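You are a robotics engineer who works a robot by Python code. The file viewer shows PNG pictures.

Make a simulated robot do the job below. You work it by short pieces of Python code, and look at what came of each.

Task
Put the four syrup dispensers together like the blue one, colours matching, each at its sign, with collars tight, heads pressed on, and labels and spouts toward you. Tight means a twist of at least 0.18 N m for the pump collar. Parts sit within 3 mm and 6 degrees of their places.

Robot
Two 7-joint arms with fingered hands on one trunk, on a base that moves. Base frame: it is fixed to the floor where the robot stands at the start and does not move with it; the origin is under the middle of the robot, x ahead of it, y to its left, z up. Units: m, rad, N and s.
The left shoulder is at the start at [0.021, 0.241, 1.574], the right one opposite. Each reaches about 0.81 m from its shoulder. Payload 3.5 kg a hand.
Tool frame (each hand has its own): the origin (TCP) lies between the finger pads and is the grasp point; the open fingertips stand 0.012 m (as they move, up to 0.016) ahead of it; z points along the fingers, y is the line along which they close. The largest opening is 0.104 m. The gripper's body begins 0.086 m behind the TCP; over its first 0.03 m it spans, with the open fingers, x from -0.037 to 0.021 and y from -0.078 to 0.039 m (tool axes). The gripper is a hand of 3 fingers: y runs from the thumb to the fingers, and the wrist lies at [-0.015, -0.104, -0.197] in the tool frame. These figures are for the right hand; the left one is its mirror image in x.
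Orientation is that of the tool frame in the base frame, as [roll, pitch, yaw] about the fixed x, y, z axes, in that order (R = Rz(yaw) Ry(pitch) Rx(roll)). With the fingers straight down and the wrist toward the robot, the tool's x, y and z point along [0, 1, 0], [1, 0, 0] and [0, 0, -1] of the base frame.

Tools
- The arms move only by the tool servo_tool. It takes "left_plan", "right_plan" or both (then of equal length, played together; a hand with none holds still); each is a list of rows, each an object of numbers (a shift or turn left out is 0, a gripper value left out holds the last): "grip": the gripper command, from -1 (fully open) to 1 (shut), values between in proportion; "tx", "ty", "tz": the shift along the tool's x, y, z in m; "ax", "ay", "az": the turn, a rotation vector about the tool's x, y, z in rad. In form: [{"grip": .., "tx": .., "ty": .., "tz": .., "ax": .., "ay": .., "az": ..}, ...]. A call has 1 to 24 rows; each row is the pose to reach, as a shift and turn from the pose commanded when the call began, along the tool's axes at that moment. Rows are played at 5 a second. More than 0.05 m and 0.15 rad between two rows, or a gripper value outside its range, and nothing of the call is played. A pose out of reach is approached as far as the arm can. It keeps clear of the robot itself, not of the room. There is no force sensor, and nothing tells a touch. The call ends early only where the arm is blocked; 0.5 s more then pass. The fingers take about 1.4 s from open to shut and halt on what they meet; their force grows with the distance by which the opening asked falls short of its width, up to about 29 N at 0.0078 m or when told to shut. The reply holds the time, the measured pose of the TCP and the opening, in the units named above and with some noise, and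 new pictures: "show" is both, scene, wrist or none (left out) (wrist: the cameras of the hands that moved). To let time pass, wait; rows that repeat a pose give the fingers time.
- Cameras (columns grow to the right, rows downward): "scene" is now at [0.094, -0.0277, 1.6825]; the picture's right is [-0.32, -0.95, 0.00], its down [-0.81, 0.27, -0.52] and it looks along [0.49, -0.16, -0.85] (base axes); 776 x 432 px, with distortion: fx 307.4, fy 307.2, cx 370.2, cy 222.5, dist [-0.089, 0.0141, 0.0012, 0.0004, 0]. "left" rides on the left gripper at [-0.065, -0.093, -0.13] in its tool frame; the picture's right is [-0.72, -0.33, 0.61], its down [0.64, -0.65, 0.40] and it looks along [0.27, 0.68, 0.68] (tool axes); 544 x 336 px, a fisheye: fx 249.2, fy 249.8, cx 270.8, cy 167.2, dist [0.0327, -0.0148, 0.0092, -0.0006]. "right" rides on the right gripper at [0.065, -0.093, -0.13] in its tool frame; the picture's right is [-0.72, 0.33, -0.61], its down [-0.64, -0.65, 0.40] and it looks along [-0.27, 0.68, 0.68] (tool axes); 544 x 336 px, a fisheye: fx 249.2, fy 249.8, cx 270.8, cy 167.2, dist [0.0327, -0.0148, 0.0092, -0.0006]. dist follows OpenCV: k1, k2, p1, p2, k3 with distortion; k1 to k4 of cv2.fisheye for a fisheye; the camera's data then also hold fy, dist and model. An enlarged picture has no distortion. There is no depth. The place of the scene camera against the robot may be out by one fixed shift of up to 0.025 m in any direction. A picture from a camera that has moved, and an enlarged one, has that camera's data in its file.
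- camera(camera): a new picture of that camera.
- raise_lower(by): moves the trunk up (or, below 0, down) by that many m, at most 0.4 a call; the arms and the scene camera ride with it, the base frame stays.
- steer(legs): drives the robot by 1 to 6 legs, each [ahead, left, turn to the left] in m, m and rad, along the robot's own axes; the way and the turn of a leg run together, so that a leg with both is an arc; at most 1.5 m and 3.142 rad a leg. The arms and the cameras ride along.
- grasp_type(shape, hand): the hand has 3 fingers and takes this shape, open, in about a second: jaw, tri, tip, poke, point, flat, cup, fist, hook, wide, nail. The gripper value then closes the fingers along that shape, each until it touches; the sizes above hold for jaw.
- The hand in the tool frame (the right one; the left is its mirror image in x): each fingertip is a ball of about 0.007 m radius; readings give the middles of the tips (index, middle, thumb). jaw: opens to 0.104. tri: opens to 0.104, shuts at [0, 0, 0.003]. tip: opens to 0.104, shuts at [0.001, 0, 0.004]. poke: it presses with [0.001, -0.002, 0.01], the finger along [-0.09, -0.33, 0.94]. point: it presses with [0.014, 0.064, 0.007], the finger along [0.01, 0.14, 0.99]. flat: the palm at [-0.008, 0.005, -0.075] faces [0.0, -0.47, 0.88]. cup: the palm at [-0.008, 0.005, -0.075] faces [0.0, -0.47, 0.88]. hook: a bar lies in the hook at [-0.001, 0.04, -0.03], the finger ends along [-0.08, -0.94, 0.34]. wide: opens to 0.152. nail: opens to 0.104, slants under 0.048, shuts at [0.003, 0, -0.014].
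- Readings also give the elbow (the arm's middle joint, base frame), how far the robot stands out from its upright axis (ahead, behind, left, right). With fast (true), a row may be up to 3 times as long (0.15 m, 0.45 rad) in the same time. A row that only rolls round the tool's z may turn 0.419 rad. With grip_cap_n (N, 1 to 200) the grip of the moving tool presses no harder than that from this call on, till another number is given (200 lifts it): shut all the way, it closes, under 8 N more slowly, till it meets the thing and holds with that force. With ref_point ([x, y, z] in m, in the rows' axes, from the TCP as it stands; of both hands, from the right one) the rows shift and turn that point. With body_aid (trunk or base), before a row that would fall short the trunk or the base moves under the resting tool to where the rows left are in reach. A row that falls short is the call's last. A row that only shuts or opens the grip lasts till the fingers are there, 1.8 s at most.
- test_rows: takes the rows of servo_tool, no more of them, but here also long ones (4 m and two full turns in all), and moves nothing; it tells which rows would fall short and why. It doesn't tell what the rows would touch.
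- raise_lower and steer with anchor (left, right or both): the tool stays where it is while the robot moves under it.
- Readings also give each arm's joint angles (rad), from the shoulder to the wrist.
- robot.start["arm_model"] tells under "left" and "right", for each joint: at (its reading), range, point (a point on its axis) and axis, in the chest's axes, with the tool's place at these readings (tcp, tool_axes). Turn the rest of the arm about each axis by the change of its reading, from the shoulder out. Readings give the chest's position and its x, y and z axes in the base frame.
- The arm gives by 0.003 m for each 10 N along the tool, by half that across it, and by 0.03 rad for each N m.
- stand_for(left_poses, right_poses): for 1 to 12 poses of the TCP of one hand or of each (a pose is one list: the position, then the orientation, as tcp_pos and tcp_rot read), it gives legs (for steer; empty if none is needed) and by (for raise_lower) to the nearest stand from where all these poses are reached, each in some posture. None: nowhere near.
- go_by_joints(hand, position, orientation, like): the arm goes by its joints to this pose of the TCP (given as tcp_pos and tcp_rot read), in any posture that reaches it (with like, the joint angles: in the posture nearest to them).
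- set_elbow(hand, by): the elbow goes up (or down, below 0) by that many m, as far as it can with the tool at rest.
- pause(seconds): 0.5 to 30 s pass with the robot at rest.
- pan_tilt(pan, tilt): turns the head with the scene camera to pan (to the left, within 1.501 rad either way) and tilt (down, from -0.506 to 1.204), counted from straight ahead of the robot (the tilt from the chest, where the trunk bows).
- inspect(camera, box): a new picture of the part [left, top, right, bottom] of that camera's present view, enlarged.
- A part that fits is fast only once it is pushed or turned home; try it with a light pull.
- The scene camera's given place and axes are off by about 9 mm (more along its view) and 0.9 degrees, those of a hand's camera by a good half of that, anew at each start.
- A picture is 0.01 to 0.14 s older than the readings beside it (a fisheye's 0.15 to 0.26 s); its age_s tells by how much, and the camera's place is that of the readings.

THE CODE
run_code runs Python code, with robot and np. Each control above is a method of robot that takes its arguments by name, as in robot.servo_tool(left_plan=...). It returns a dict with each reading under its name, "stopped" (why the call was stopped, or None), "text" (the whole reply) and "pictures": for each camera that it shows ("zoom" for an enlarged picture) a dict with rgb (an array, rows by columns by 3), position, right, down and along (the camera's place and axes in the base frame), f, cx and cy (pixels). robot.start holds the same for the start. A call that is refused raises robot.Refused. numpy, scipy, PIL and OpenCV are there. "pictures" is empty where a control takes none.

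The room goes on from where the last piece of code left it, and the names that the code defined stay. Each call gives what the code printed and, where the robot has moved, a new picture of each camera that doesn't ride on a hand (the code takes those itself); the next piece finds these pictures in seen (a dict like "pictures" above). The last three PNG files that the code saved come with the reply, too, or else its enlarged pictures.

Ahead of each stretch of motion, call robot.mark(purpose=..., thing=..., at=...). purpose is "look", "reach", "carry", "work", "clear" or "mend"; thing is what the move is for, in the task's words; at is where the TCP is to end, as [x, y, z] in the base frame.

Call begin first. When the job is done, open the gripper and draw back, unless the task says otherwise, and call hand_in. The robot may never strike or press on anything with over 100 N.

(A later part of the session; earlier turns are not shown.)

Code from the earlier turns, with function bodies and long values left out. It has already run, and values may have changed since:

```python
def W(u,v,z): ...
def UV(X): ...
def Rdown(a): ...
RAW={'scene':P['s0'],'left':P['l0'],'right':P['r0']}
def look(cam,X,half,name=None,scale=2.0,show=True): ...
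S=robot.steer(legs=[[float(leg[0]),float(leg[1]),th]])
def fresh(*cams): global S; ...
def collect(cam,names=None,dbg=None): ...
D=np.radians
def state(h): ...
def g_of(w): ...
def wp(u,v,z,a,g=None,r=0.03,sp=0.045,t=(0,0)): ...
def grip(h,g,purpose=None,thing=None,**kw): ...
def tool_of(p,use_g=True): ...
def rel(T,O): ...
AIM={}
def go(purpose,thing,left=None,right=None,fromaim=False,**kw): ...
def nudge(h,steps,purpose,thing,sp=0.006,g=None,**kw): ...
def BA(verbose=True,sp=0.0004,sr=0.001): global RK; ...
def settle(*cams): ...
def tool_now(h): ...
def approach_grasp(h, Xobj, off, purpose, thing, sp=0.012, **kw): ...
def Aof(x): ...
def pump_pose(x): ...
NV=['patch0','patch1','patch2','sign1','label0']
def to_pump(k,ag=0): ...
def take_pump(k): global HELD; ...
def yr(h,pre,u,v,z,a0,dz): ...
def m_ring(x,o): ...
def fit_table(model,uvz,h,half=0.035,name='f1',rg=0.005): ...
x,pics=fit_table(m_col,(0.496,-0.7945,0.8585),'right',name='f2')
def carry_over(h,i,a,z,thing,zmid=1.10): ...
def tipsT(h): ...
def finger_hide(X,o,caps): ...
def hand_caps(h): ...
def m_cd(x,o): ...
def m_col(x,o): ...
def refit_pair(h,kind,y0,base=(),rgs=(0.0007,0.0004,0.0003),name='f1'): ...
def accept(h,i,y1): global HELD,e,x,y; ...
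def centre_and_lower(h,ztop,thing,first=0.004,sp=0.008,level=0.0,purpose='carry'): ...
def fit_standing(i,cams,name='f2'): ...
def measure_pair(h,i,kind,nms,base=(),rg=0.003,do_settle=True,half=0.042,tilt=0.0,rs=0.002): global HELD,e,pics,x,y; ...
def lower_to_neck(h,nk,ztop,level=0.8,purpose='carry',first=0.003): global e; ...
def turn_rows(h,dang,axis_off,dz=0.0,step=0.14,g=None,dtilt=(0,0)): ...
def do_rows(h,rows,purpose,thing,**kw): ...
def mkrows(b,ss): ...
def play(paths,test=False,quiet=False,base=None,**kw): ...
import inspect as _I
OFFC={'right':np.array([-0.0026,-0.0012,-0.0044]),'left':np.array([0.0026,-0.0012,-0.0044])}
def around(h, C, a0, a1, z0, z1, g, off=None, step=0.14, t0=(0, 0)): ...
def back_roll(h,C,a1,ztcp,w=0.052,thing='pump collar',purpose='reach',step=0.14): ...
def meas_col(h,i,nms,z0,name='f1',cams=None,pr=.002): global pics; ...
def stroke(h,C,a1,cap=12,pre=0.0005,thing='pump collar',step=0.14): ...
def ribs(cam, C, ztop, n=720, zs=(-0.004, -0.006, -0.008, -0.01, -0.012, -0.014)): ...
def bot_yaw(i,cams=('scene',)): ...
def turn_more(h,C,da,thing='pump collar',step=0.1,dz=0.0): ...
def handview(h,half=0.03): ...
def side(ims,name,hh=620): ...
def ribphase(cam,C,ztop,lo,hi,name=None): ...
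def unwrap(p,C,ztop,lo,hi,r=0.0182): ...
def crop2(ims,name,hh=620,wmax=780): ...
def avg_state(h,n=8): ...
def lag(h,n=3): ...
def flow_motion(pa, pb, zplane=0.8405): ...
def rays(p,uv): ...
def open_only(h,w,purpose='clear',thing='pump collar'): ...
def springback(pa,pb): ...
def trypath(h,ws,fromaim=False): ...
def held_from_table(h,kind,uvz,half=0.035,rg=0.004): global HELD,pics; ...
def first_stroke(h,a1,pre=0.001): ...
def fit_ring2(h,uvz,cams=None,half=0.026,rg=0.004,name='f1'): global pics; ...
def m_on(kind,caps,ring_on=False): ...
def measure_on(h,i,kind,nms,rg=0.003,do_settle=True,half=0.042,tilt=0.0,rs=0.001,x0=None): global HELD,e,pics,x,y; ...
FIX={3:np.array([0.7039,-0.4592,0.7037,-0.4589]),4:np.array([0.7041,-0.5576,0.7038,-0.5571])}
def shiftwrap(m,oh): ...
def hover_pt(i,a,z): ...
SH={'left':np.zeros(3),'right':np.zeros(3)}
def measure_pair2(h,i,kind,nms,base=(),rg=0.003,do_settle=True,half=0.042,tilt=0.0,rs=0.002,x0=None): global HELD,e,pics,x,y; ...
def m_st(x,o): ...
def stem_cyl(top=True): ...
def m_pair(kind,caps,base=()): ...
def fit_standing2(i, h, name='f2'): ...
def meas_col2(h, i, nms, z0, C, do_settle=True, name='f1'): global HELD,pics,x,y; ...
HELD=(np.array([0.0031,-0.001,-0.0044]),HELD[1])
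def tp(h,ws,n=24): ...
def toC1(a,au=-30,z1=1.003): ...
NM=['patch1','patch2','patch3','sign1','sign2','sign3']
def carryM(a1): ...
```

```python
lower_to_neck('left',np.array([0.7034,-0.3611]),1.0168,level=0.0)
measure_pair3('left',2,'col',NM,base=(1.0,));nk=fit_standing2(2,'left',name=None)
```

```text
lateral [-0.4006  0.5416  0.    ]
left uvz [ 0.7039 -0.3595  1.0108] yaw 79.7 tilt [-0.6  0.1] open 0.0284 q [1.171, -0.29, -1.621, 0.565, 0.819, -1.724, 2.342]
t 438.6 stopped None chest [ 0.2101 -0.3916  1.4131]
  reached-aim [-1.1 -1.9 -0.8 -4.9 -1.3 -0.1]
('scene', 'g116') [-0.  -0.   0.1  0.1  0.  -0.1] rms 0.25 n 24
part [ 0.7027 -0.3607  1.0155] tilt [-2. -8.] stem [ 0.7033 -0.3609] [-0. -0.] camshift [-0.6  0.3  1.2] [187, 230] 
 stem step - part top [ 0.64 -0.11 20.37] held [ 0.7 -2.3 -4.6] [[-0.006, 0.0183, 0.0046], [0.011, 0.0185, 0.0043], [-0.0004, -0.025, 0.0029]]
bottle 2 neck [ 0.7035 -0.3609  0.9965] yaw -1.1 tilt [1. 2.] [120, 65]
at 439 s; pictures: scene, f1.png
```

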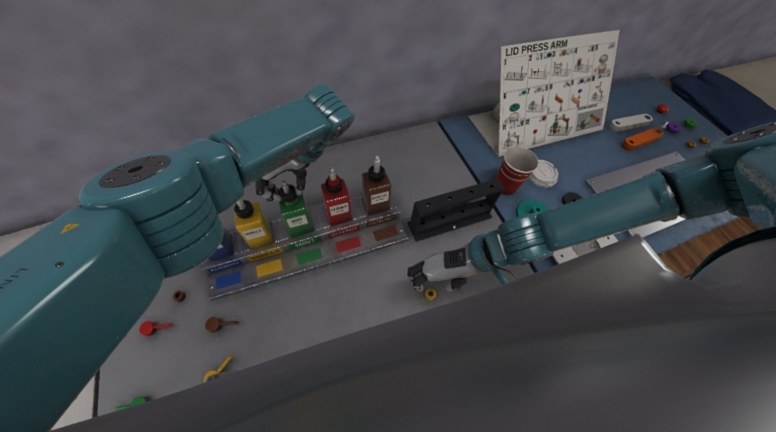

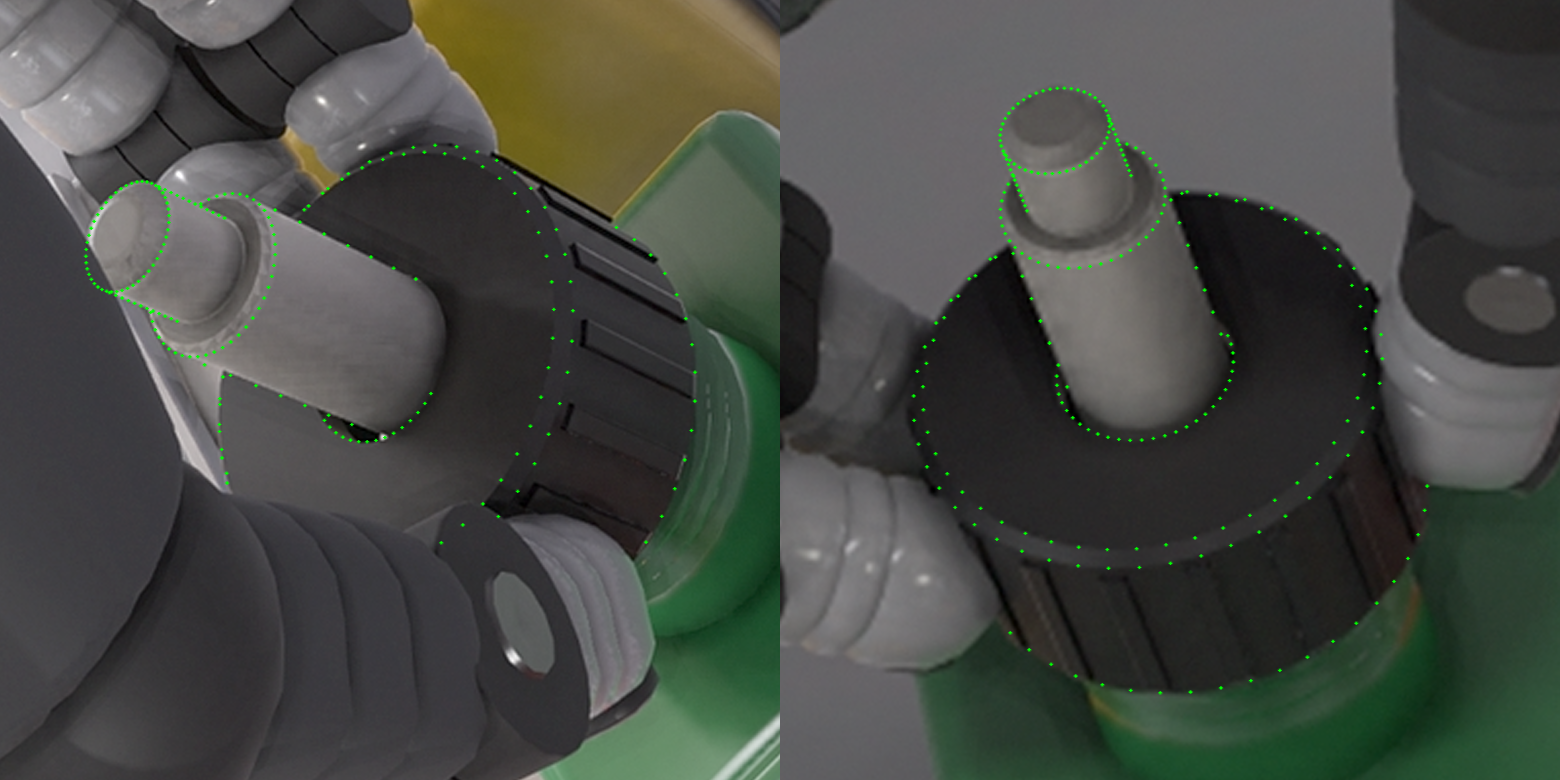

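```python
nudge('left',[[0.0005,-0.0001,0.0],[0.0005,-0.0001,1.0068-x[2]]],'carry','pump collar',sp=0.004)
yc=meas_col2('left',2,NM,1.008,(0.7034,-0.3609));T=tool_of(pics[0]);hh=rel(T,pump_pose(np.r_[x[:3]+SH['left'],x[3:]]))[0];print('held',hh*1000)
```

```text
left uvz [ 0.7035 -0.3603  1.003 ] yaw 79.7 tilt [-0.6  0.1] open 0.0275 q [1.159, -0.323, -1.625, 0.489, 0.808, -1.688, 2.318]
t 440.1 stopped None chest [ 0.2098 -0.3914  1.4131]
  reached-aim [-2.  -2.5  0.1 -4.9 -1.3 -0.1]
('scene', 'g117') [-0.  -0.   0.1  0.1  0.  -0.1] rms 0.27 n 24
collar [ 0.7037 -0.361   1.008 ] tilt [3. 2.] stem [ 0.7035 -0.3609] [1. 1.] camshift [-0.5  1.   0.2] [162, 231]
held [ 1.2687 -1.5674 -5.4513]
at 441 s; pictures: scene, f1.png
```

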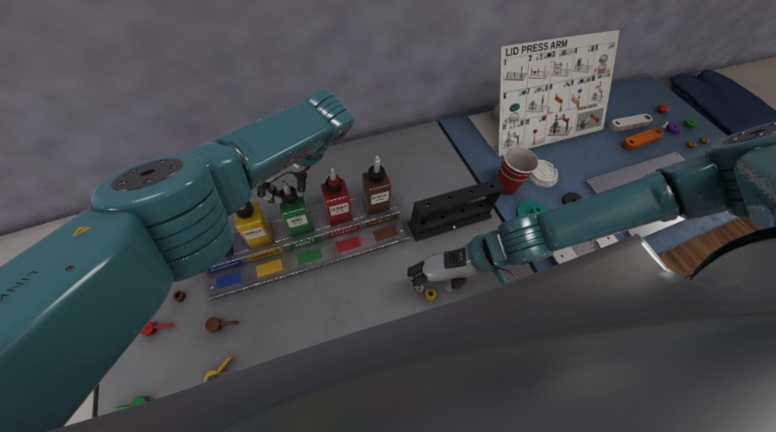

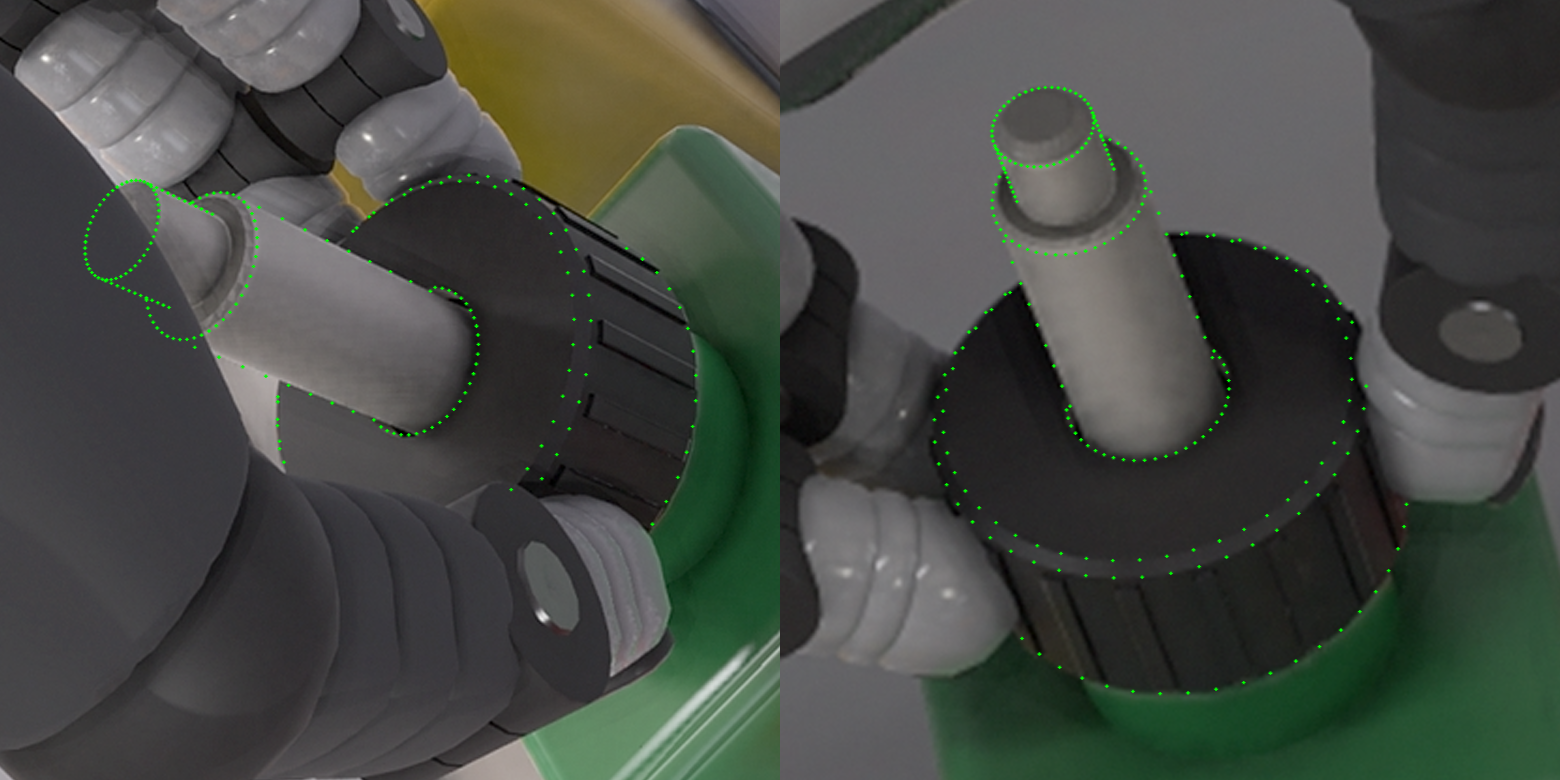

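```python
HELD=(np.array([0.0013,-0.002,-0.0053]),HELD[1])
print(AIM['left'][:2]+UV(tool_now('left')[1]@HELD[0])[:2])
r=first_stroke('left',-115,pre=0.0015)
if r is not None:
    yc=meas_col2('left',2,NM,1.0066,(0.7034,-0.3609));T=tool_of(pics[0]);print('held',rel(T,pump_pose(np.r_[x[:3]+SH['left'],x[3:]]))[0]*1000)
```

```text
[ 0.7039 -0.3595]
left uvz [ 0.7011 -0.3623  1.0006] yaw -114.8 tilt [-6.8 -1.3] open 0.0279 q [1.201, -0.061, -1.562, 0.293, 2.098, -1.306, -1.833]
t 446.4 stopped None chest [ 0.2106 -0.3913  1.4146]
  reached-aim [-0.7 -1.5  0.8  3.3 -6.  -1.2]
[[-0.006, 0.0183, 0.0046], [0.011, 0.0185, 0.0043], [0.0, -0.0239, 0.0029]]
('left', 'g118') [-0.1 -0.3  0.4 -0.9  0.2 -0.1] rms 0.29 n 12
('scene', 'g118') [-0.  -0.   0.1  0.1  0.  -0.3] rms 0.29 n 24
collar [ 0.7036 -0.3613  1.0067] tilt [ 3. -1.] stem [ 0.7037 -0.3614] [-2. -0.] camshift [0.4 0.6 0.4] [157, 228]
held [ 2.0112 -2.2289 -6.6662]
at 447 s; pictures: scene, f1.png
```

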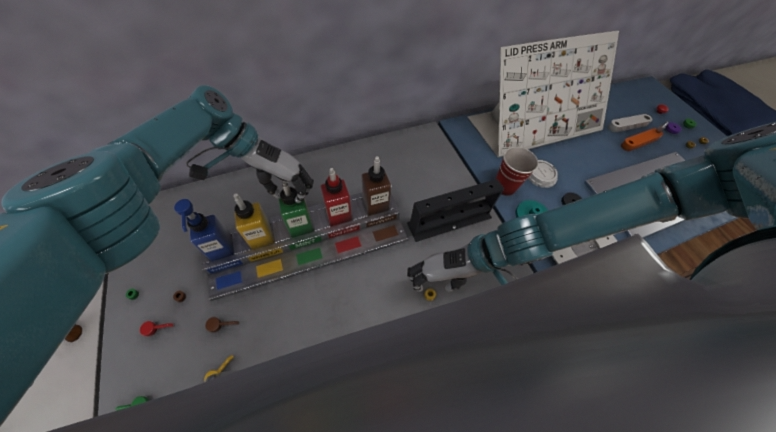

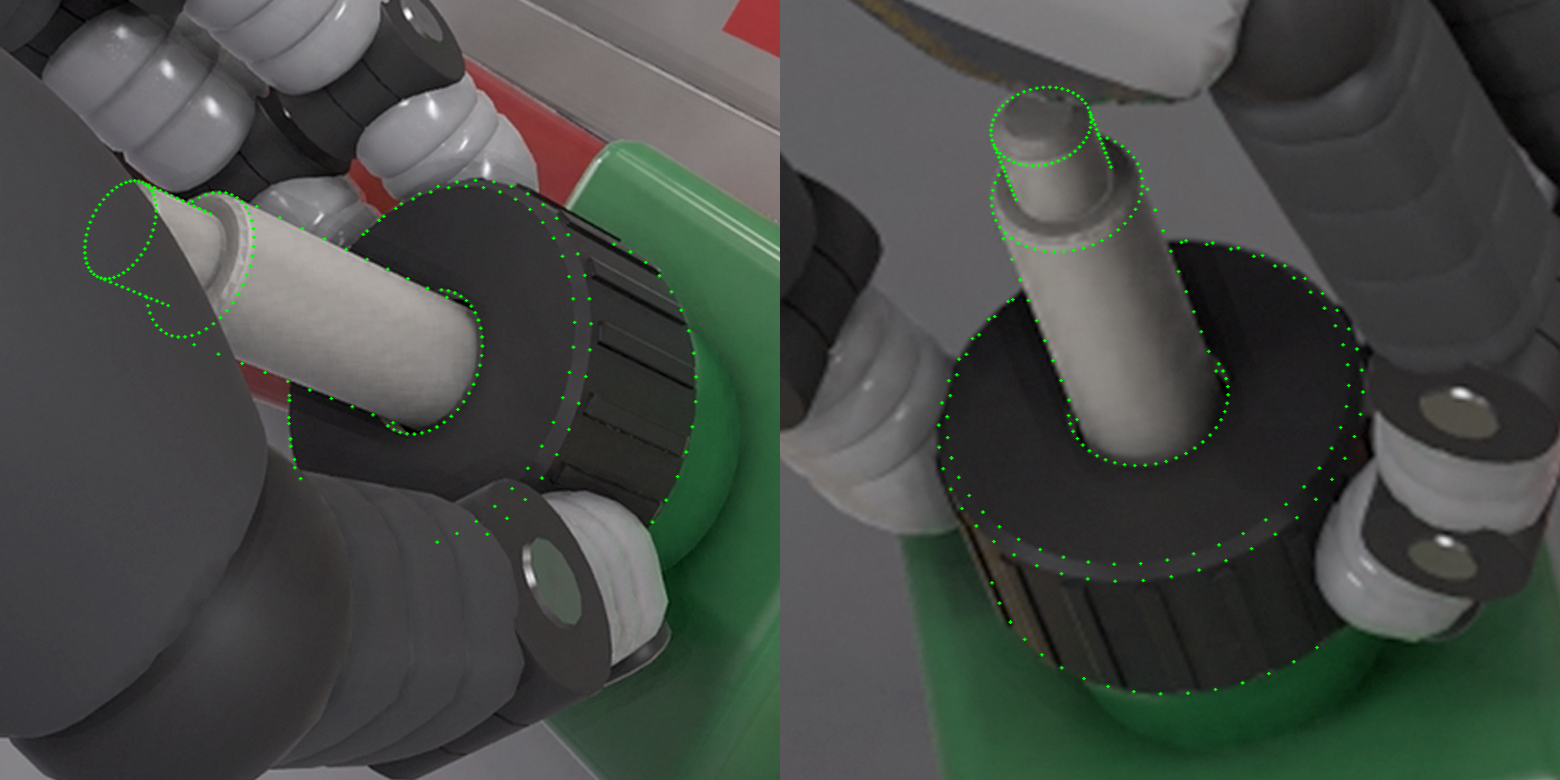

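```python
C2=np.array([0.7043,-0.3596]);OFFC['left']=np.array([0.0021,-0.0014,-0.0044])
r=back_roll('left',C2,81,1.003)
r=r and stroke('left',C2,-114,pre=0.0)
r=r and back_roll('left',C2,81,1.0013)
r=r and stroke('left',C2,-114,pre=0.0)
r=r and back_roll('left',C2,81,0.9997)
if r: yc=meas_col2('left',2,NM,1.0034,(0.7034,-0.3609));T=tool_of(pics[0]);print('held',rel(T,pump_pose(np.r_[x[:3]+SH['left'],x[3:]]))[0]*1000)
```

```text
left uvz [ 0.7054 -0.3606  1.0016] yaw 80.7 tilt [-2.3  8.5] open 0.0498 q [1.127, -0.407, -1.473, 0.309, 0.651, -1.649, 2.239]
t 454.3 stopped None chest [ 0.2101 -0.3902  1.4131]
  reached-aim [-1.2 -2.1 -1.4 -5.3 -2.3  8.5]
left uvz [ 0.7064 -0.3605  1.0027] yaw 80.5 tilt [-0.4  7.2] open 0.0283 q [1.126, -0.401, -1.477, 0.318, 0.649, -1.651, 2.241]
t 455.9 stopped None chest [ 0.2104 -0.3899  1.4131]
[[-0.0055, 0.0192, 0.0044], [0.0108, 0.0196, 0.0042], [-0.001, -0.0239, 0.0037]]
left uvz [ 0.7002 -0.3606  0.9999] yaw -114.1 tilt [ 1.  -1.6] open 0.0257 q [1.201, -0.016, -1.562, 0.389, 2.08, -1.276, -1.773]
t 462.0 stopped None chest [ 0.2096 -0.3902  1.4126]
  reached-aim [-1.6 -0.6 -1.5 -2.1  1.  -1.6]
[[-0.0074, 0.0195, 0.0037], [0.0108, 0.0196, 0.0042], [-0.0003, -0.022, 0.0028]]
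left uvz [ 0.7047 -0.3601  0.9994] yaw 80.8 tilt [-0.8  5.2] open 0.0514 q [1.121, -0.41, -1.471, 0.302, 0.642, -1.644, 2.239]
t 469.4 stopped None chest [ 0.21   -0.3914  1.4136]
  reached-aim [-1.9 -1.6 -1.9 -4.3 -0.8  5.2]
left uvz [ 0.7058 -0.3589  0.9991] yaw 80.6 tilt [2.4 4.7] open 0.0274 q [1.121, -0.405, -1.473, 0.311, 0.641, -1.648, 2.241]
t 470.9 stopped None chest [ 0.2101 -0.3912  1.4136]
[[-0.0066, 0.0192, 0.0043], [0.011, 0.0178, 0.0047], [-0.0005, -0.0272, 0.0031]]
left uvz [ 0.7005 -0.3591  0.999 ] yaw -114.2 tilt [-5.2  4.5] open 0.0271 q [1.197, -0.035, -1.567, 0.344, 2.098, -1.288, -1.801]
t 477.5 stopped None chest [ 0.211  -0.3892  1.4135]
  reached-aim [-1.3  0.9 -0.7 -3.1 -5.2  4.5]
[[-0.0046, 0.0178, 0.0037], [0.011, 0.0178, 0.0047], [0.0006, -0.0255, 0.0041]]
left uvz [ 0.7057 -0.3582  0.9987] yaw 80.6 tilt [1.6 5.8] open 0.0522 q [1.114, -0.4, -1.445, 0.321, 0.613, -1.653, 2.239]
t 485.9 stopped None chest [ 0.2098 -0.3903  1.4139]
  reached-aim [-0.9  0.3 -1.  -6.3  1.6  5.8]
('scene', 'g119') [-0.  -0.1  0.1 -0.2  0.  -0.1] rms 0.22 n 20
collar [ 0.704  -0.3614  1.003 ] tilt [ 2. -4.] stem [ 0.7039 -0.3614] [-1.  1.] camshift [-2.6 -0.7  0.5] [179, 249]
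held [ 2.011  -2.4482 -5.4285]
at 486 s; pictures: scene, f1.png
```

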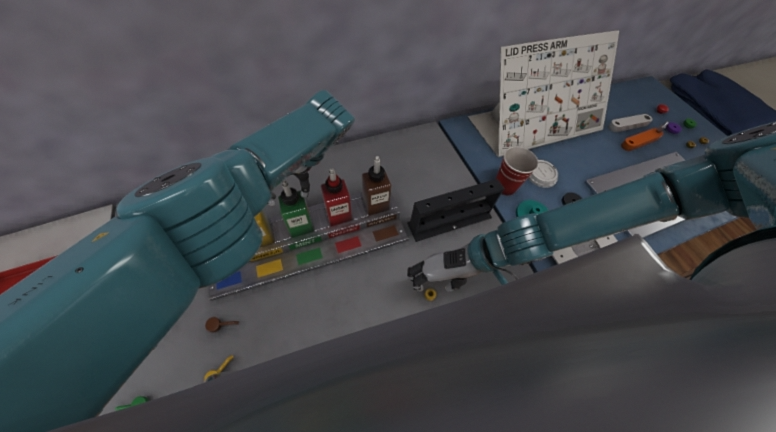

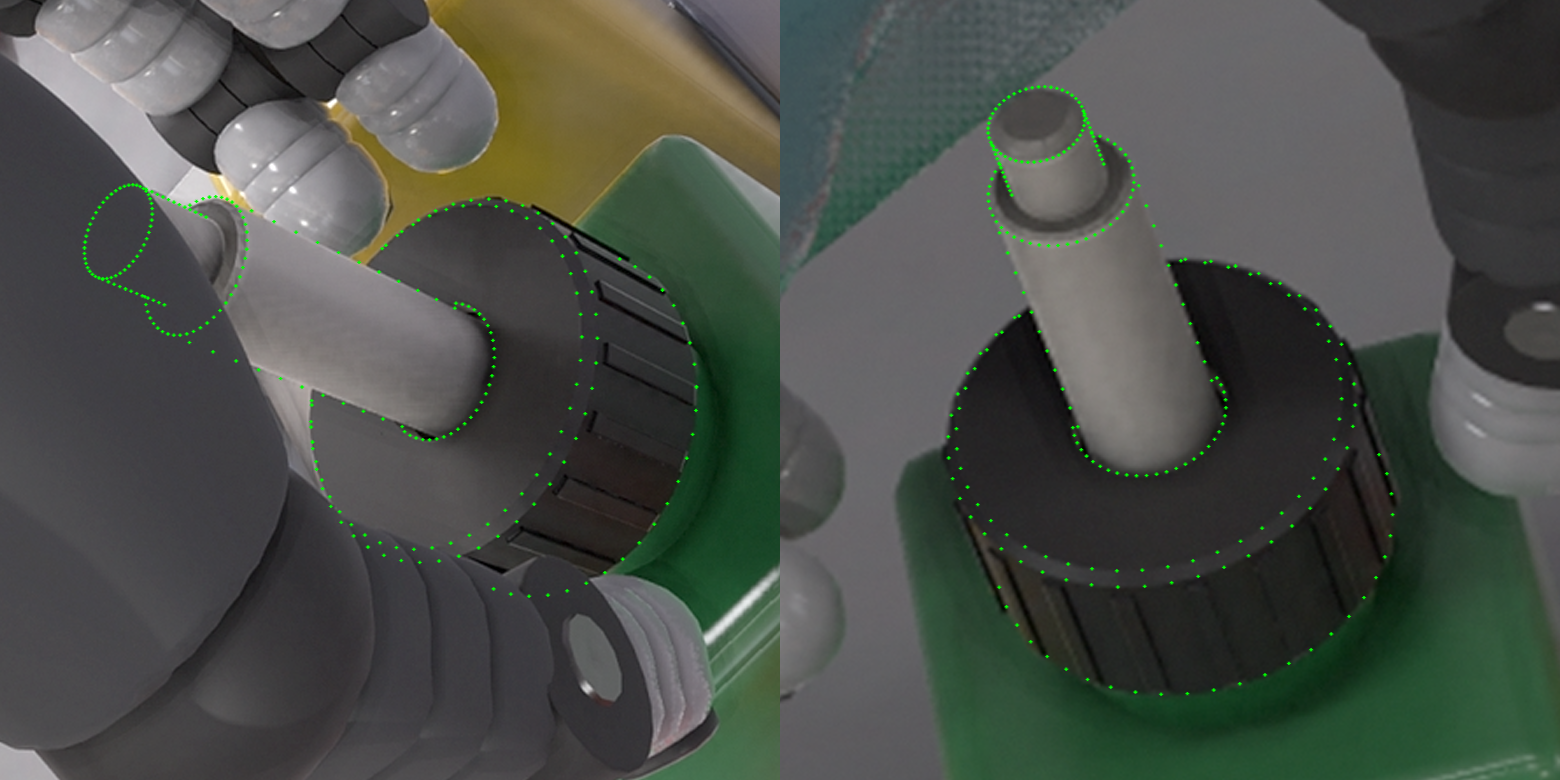

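```python
C2=np.array([0.7043,-0.3603])
r=stroke('left',C2,-88,cap=27,pre=0.0)
lag('left',1);fresh('scene','left');bot_yaw(2)
v1=handview('left');sA=look('scene',W(*C2,0.995),0.03);crop2([v1,sA],'b')
```

```text
left uvz [ 0.7058 -0.3583  0.9987] yaw 81.1 tilt [-0.1  3.1] open 0.0203 q [1.119, -0.429, -1.442, 0.258, 0.613, -1.63, 2.225]
t 488.9 stopped None chest [ 0.2098 -0.3906  1.4139]
[[-0.01, 0.0161, 0.0041], [0.0114, 0.0181, 0.0042], [0.0002, -0.0243, 0.0025]]
left uvz [ 0.7014 -0.364   0.9962] yaw -87.7 tilt [-2.8  4.9] open 0.0206 q [1.222, 0.269, -1.693, 0.972, 2.012, -0.799, -1.115]
t 493.9 stopped None chest [ 0.21   -0.3908  1.4136]
  reached-aim [-0.9 -2.2 -2.1  6.1 -2.8  4.9]
[[-0.0062, 0.0185, 0.0048], [0.0114, 0.0172, 0.004], [-0.0049, -0.0234, 0.0036]]
lag [-1.  -2.1 -2.1  6.1 -2.8  4.9] sd [0. 0. 0. 0. 0. 0.] tips [[-6.2, 18.5, 4.8], [11.4, 17.2, 4.0], [-3.9, -23.4, 2.6]]
bottle 2 neck [ 0.7033 -0.3606  0.9968] yaw -2.0 tilt [-5. -1.] [120]
at 494 s; pictures: scene, b.png
```

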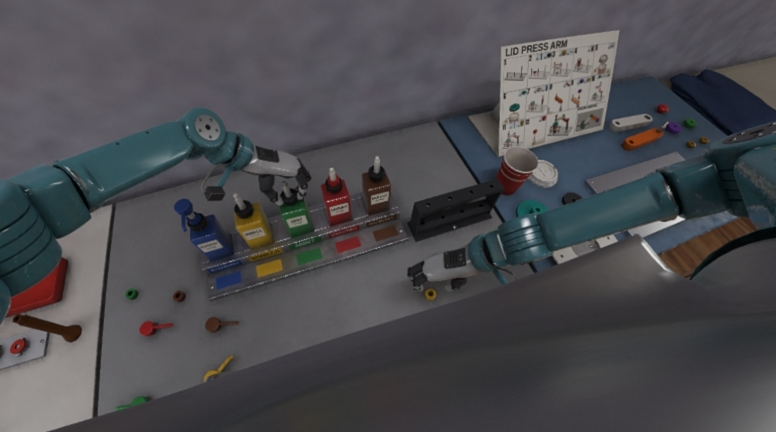

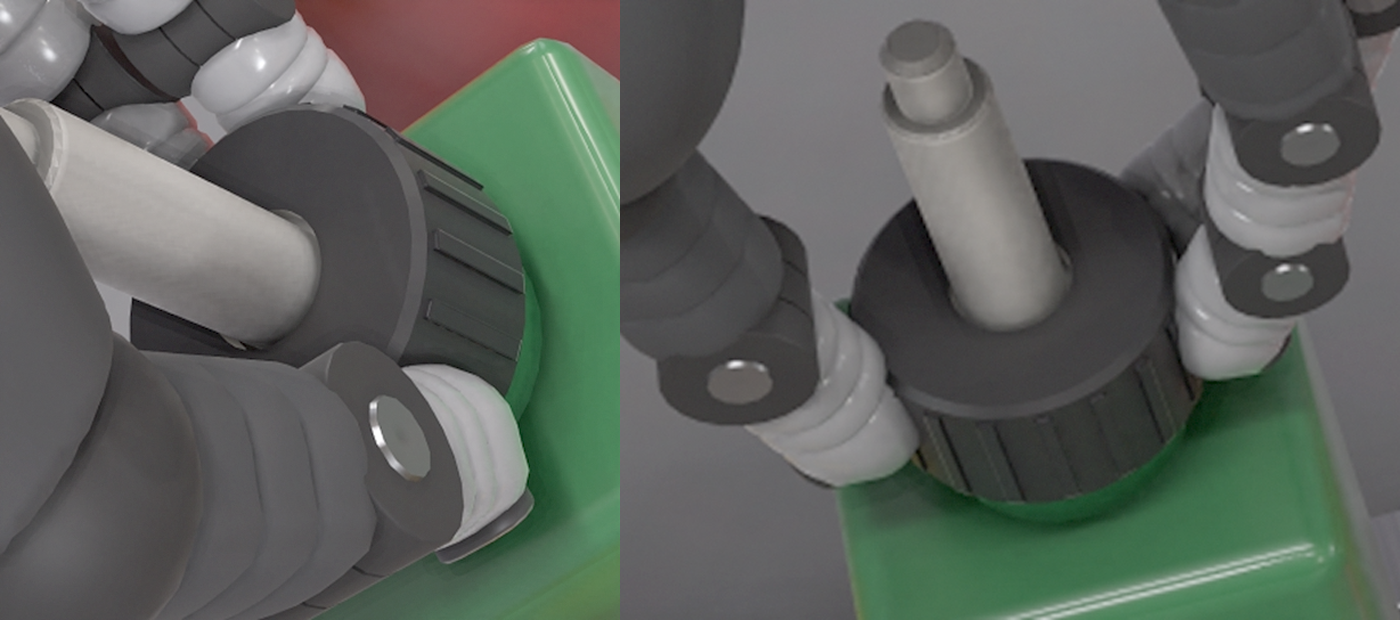

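```python
turn_more('left',C2,-11,step=0.05);lag('left',2);fresh('scene','left');pa=RAW['left'];bot_yaw(2)
v2=handview('left');sB=look('scene',W(*C2,0.995),0.03);crop2([v1,v2],'b');crop2([sA,sB],'c')
```

```text
left uvz [ 0.7013 -0.3635  0.9963] yaw -98.2 tilt [1.3 4.9] open 0.0205 q [1.203, 0.187, -1.627, 0.794, 2.056, -0.983, -1.374]
t 495.8 stopped None chest [ 0.2098 -0.3907  1.4142]
  reached-aim [-0.7 -2.1 -2.  14.1  1.3  4.9]
[[-0.0046, 0.0176, 0.0047], [0.0121, 0.0171, 0.0037], [-0.0039, -0.0234, 0.0026]]
lag [-0.9 -2.2 -2.2 14.1 -1.1  3.2] sd [0.1 0.  0.  0.  0.  0. ] tips [[-4.6, 17.6, 4.7], [11.1, 17.1, 3.8], [-3.3, -23.8, 2.8]]
bottle 2 neck [ 0.704  -0.3606  0.9965] yaw -0.4 tilt [8. 0.] [112]
at 497 s; pictures: scene, b.png, c.png
```

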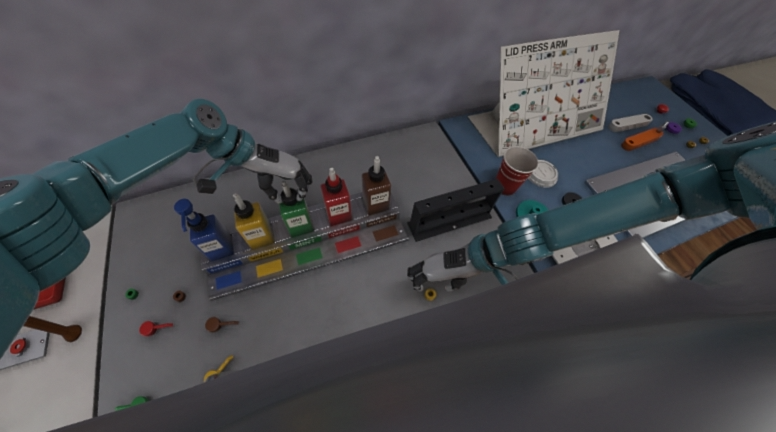

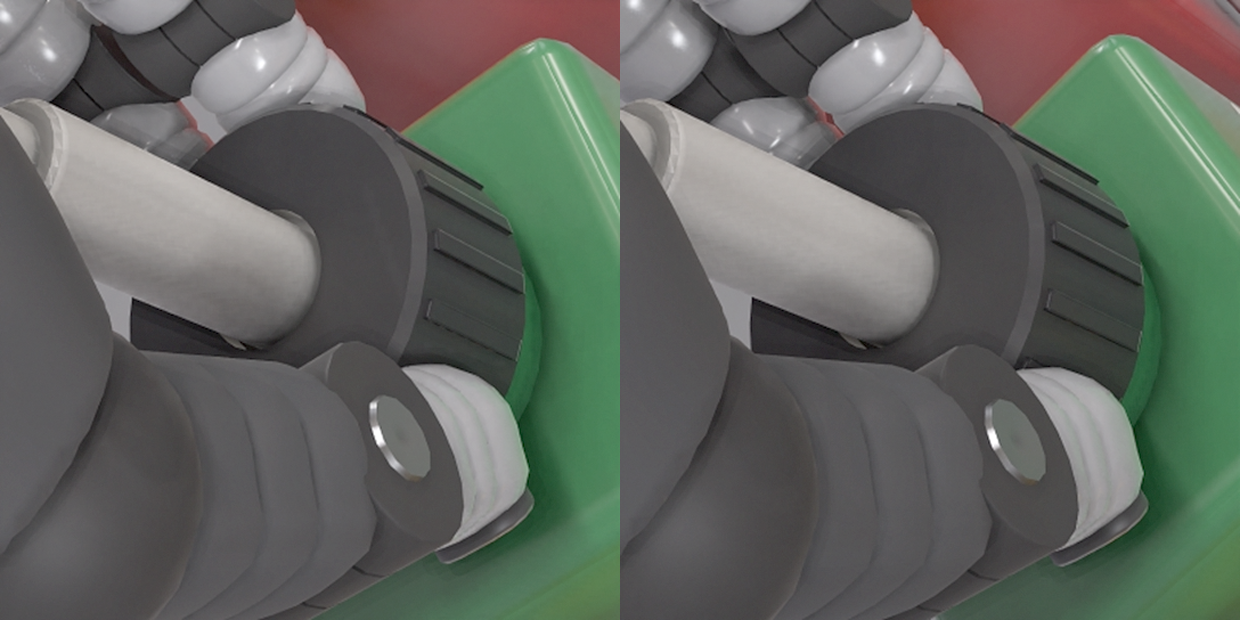

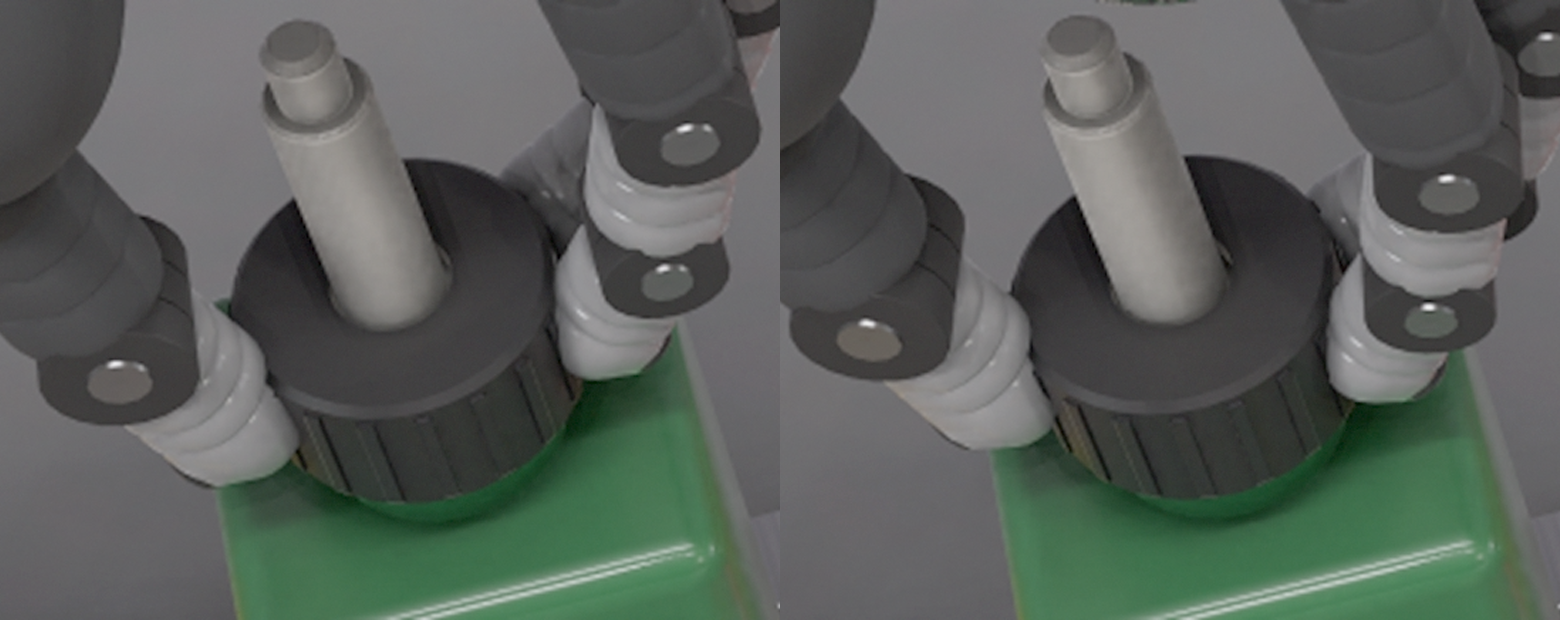

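```python
open_only('left',0.056);settle('left','scene');pb=RAW['left']
print(np.round((state('left')-AIM['left'])*1000,1));springback(pa,pb)
[collect(c,NM) for c in('scene','left')];BA(0)
yc=meas_col2('left',2,NM,1.0022,(0.7036,-0.361),do_settle=False);bot_yaw(2,('scene','left'))
FIX[2]=np.r_[yc[5:7],yc[:2]]
```

```text
left uvz [ 0.7019 -0.3613  0.997 ] yaw -99.3 tilt [0.9 1.9] open 0.0553 q [1.201, 0.182, -1.623, 0.784, 2.059, -0.997, -1.393]
t 498.3 stopped None chest [ 0.2097 -0.3903  1.4142]
[[-0.006, 0.0344, 0.0044], [0.0106, 0.0339, 0.0042], [-0.0002, -0.0367, 0.0028]]
[-0.1 -0.1 -1.3 -4.9  0.9  1.9]
spring-back mrad [15.4 16.1 16.7] n 77
('left', 'g122') [ 0.9 -0.2 -0.1  0.2 -1.5  0.3] rms 0.35 n 12
('scene', 'g122') [-0.  -0.   0.1  0.1  0.  -0. ] rms 0.24 n 24
collar [ 0.7037 -0.3613  1.0023] tilt [ 2. -1.] stem [ 0.7038 -0.3612] [-2.  1.] camshift [0.1 0.7 0.2] [173, 250]
bottle 2 neck [ 0.7041 -0.361   0.9965] yaw -2.1 tilt [-1.  5.] [120, 114]
at 499 s; pictures: scene, f1.png
```

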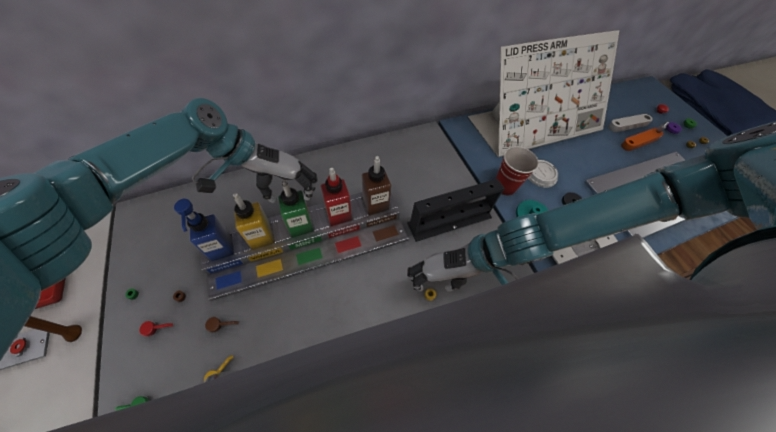

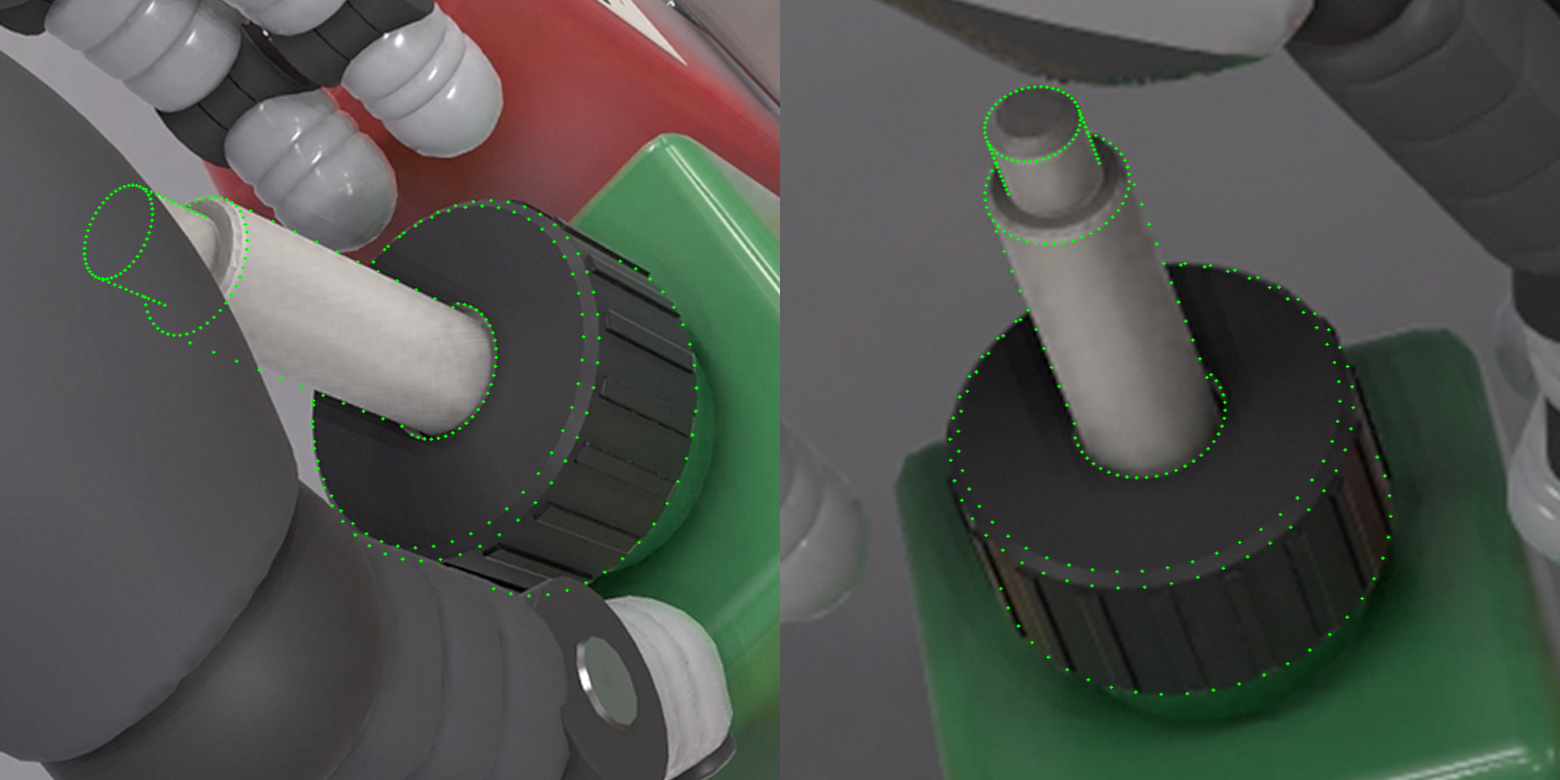

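```python
s=state('left');upL=wp(s[0],s[1],1.075,-92,r=0.015,sp=0.03,g=g_of(0.046))
def toG(a): return [upL,wp(0.60,-0.25,1.11,-70,r=0.08),wp(0.63,0.02,1.08,a,r=0.08),wp(0.664,0.066,0.98,a,r=0.04),wp(0.664,0.066,0.91,a)]
for a in (-60,-40,-20,0):
    print('green',a,tp('left',toG(a)+[wp(0.664,0.066,0.852,a)]))
    for b in (-80,-60,-40,-20):
        pre=toG(a)+[wp(0.664,0.066,0.852,a,r=0.001),wp(0.65,0.04,1.0,a),wp(0.60,-0.2,1.11,(a+b)/2)]
        print('    ',b,'M',tp('left',pre+[wp(0.7037,-0.361,1.09,b),wp(0.7037,-0.361,1.013,b)]),'| H',tp('left',pre+[wp(0.7037,-0.5573,1.085,b,r=0.001),wp(0.7037,-0.5573,1.013,b)]))
sr=state('right')
for a in (40,60,80):
    pre=[wp(0.4467,-0.598,0.852,65,r=0.001),wp(0.46,-0.59,1.0,65),wp(0.55,-0.4,1.1,a)]
    print('right',a,'brown ring',tp('right',pre+[wp(0.6,-0.06,1.0,a),wp(0.6214,-0.0486,0.852,a)]),'| brown head',tp('right',pre+[wp(0.5285,-0.124,1.0,a),wp(0.5285,-0.124,0.855,a)]),'| V',tp('right',pre+[wp(0.704,-0.2635,1.08,a,r=0.001),wp(0.704,-0.2635,1.013,a)]))
```

```text
green -60 short at [0.664 0.066 0.891] yaw -60: the arm is stretched
     -80 M short at [0.664 0.066 0.889] yaw -60: the arm is stretched | H short at [0.664 0.066 0.885] yaw -60: the arm is stretched
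     -60 M short at [0.664 0.066 0.889] yaw -60: the arm is stretched | H short at [0.664 0.066 0.885] yaw -60: the arm is stretched
     -40 M short at [0.664 0.066 0.889] yaw -60: the arm is stretched | H short at [0.664 0.066 0.885] yaw -60: the arm is stretched
     -20 M short at [0.664 0.066 0.889] yaw -60: the arm is stretched | H short at [0.664 0.066 0.885] yaw -60: the arm is stretched
green -40 short at [0.664 0.066 0.852] yaw -40: the arm is stretched
     -80 M ok | H short at [ 0.704 -0.557  1.013] yaw -80: joint 2 at its end (1 is at the shoulder
     -60 M ok | H ok
     -40 M ok | H ok
     -20 M ok | H ok
green -20 ok
     -80 M ok | H short at [ 0.704 -0.557  1.013] yaw -80: joint 2 at its end (1 is at the shoulder
     -60 M ok | H ok
     -40 M ok | H ok
     -20 M ok | H ok
green 0 ok
     -80 M ok | H short at [ 0.704 -0.557  1.013] yaw -80: joint 2 at its end (1 is at the shoulder
     -60 M ok | H ok
     -40 M ok | H ok
     -20 M ok | H ok
right 40 brown ring short at [ 0.59  -0.129  1.02 ] yaw 40: joint 2 at its end (1 is at the shoulder | brown head short at [ 0.529 -0.124  0.976] yaw 40: the arm would meet the robot's body | V short at [ 0.66  -0.302  1.086] yaw 40: the arm would meet the other arm
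right 60 brown ring short at [ 0.59  -0.129  1.02 ] yaw 60: joint 2 at its end (1 is at the shoulder | brown head short at [ 0.529 -0.124  0.976] yaw 60: the arm would meet the robot's body | V short at [ 0.66  -0.302  1.086] yaw 60: the arm would meet the other arm
right 80 brown ring short at [ 0.59  -0.129  1.02 ] yaw 80: joint 2 at its end (1 is at the shoulder | brown head short at [ 0.529 -0.124  0.976] yaw 80: joint 2 at its end (1 is at the shoulder | V short at [ 0.693 -0.273  1.081] yaw 80: the arm would meet the other arm
at 499 s; pictures: scene
```

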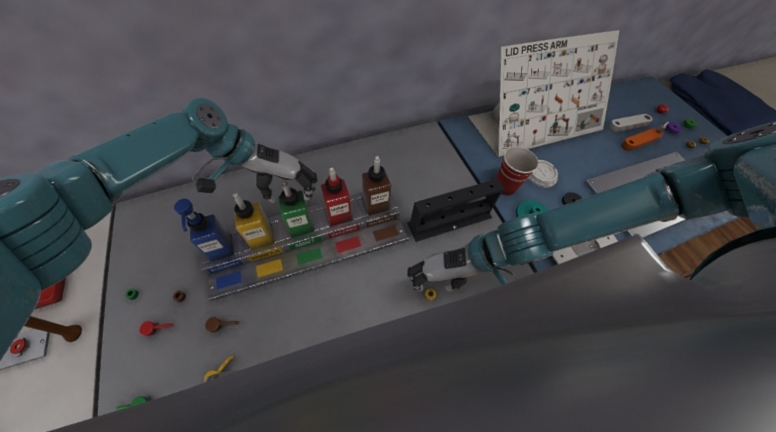

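```python
go('reach','green ring',left=toG(-10),fromaim=True)
settle('right','scene','left');xr=fit_ring2('right',(0.4467,-0.598,0.8535),('right',))
sr=state('right')
for a in (35,50,65,80):
    print(a,tp('right',[wp(0.4467,-0.598,0.852,65,r=0.001),wp(0.46,-0.59,0.95,65),wp(0.58,-0.42,1.10,a,r=0.08),wp(0.704,-0.2635,1.09,a,r=0.001),wp(0.704,-0.2635,1.013,a)]))
```

```text
left uvz [0.6677 0.0665 0.9088] yaw -10.4 tilt [0.8 4.5] open 0.0475 q [0.979, 1.047, -1.794, 1.141, 1.848, -0.124, -0.293]
t 503.1 stopped None chest [ 0.2095 -0.3906  1.415 ]
  reached-aim [ 3.7  0.5 -1.2 -7.3  0.8  4.5]
('right', 'g123') [-0.2  0.2 -0.   0.5  0.5  0.6] rms 0.37 n 20
('scene', 'g123') [-0.   0.   0.   0.  -0.  -0.1] rms 0.29 n 44
ring [ 0.4469 -0.5979  0.8534] [136]
35 ok
50 ok
65 ok
80 ok
at 504 s; pictures: scene, f1.png
```

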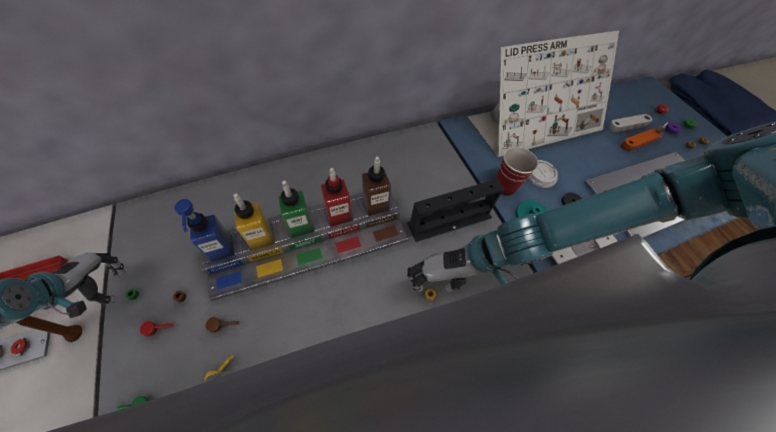

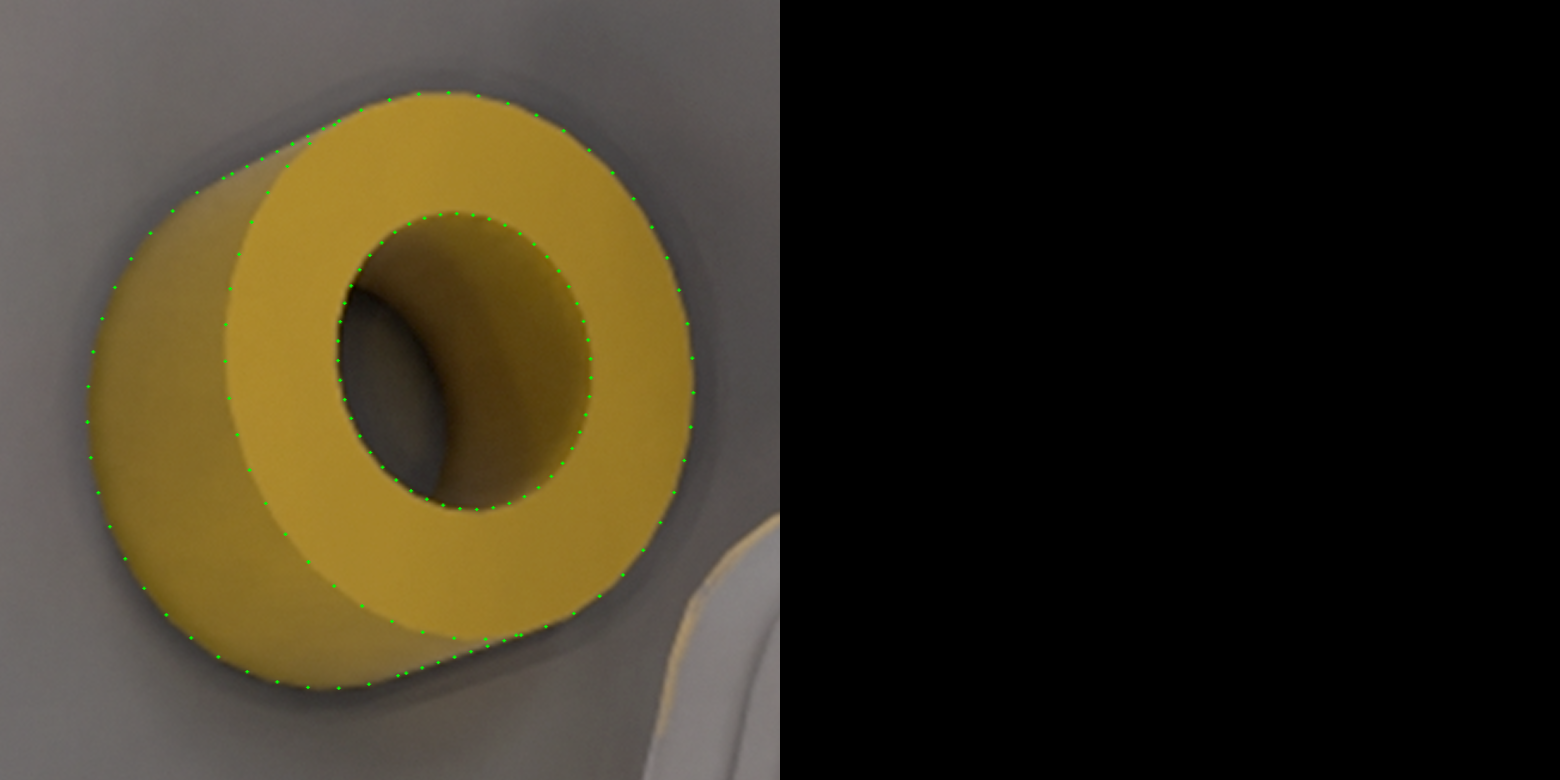

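```python
approach_grasp('right',W(*xr[:3]),[-0.002,-0.0012,-0.001],'reach','yellow ring',sp=0.02)
grip('right',1,grip_cap_n=8)
settle('right');xh=held_from_table('right','ring',xr[:3],half=0.028);print(S['right_opening'],S['right_fingertips'])
def hover_fix(i,a,z):
    n=FIX[i];d=UV(Rdown(D(a))@HELD[0]);return n[0]-d[0],n[1]-d[1],z-d[2]
if 0.012<S['right_opening']<0.0235:
    s=state('right');hv=hover_fix(1,78,1.066)
    go('carry','yellow ring',right=[wp(s[0]+0.004,s[1],0.93,65,sp=0.03,r=0.03),wp(0.57,-0.43,1.09,72,r=0.08),wp(hv[0],hv[1],1.09,78,r=0.015),wp(*hv,78,sp=0.012)],fromaim=True)
    measure_on('right',1,'ring',NV,tilt=0.03)
```

```text
shift [ -0.6101  -0.1442 -58.2486]
right uvz [ 0.4453 -0.5963  0.853 ] yaw 65.1 tilt [ 1.  -1.6] open 0.0451 q [0.686, 0.977, -1.826, 1.756, 0.265, -0.173, 0.456]
t 504.7 stopped None chest [ 0.2097 -0.3906  1.4148]
  reached-aim [-0.8  1.8  1.2  1.7  1.  -1.6]
right uvz [ 0.4451 -0.5967  0.8524] yaw 65.1 tilt [ 0.2 -3.4] open 0.0157 q [0.684, 0.979, -1.824, 1.756, 0.264, -0.173, 0.456]
t 506.4 stopped None chest [ 0.2096 -0.3906  1.4148]
[[0.0061, 0.0134, 0.0033], [-0.0112, 0.0135, 0.0031], [-0.0005, -0.018, 0.0028]]
part [ 0.4477 -0.5985  0.8521 -0.013   0.0002] held [-2.9 -0.3 -0.8]
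0.0146 [[0.0061, 0.0134, 0.0033], [-0.0112, 0.0135, 0.0031], [-0.0005, -0.018, 0.0028]]
right uvz [ 0.7004 -0.2606  1.0658] yaw 78.1 tilt [ 3.3 -6.8] open 0.0145 q [1.312, -0.119, -1.656, 0.808, 1.758, -0.764, -0.6]
t 510.6 stopped None chest [ 0.2095 -0.3903  1.4148]
  reached-aim [-1.1  2.1  0.6  2.   3.3 -6.8]
('right', 'g125') [-0.5 -0.5  0.2 -0.9  1.1  0.3] rms 0.50 n 12
('scene', 'g125') [-0.   0.  -0.1  0.1 -0.  -0.2] rms 0.27 n 20
part [ 0.705  -0.2621  1.0669] tilt [-42.  37.] stem [ 0.7043 -0.2635] [-0.  1.] collar [ 0.7038 -0.2632] [172, 244] 
 stem step - part top [ -0.58  -1.33 -30.99] held [-3.9 -1.1 -1.1] [[0.0058, 0.012, 0.004], [-0.0112, 0.0135, 0.0031], [-0.0005, -0.018, 0.0028]]
at 511 s; pictures: scene, f1.png
```

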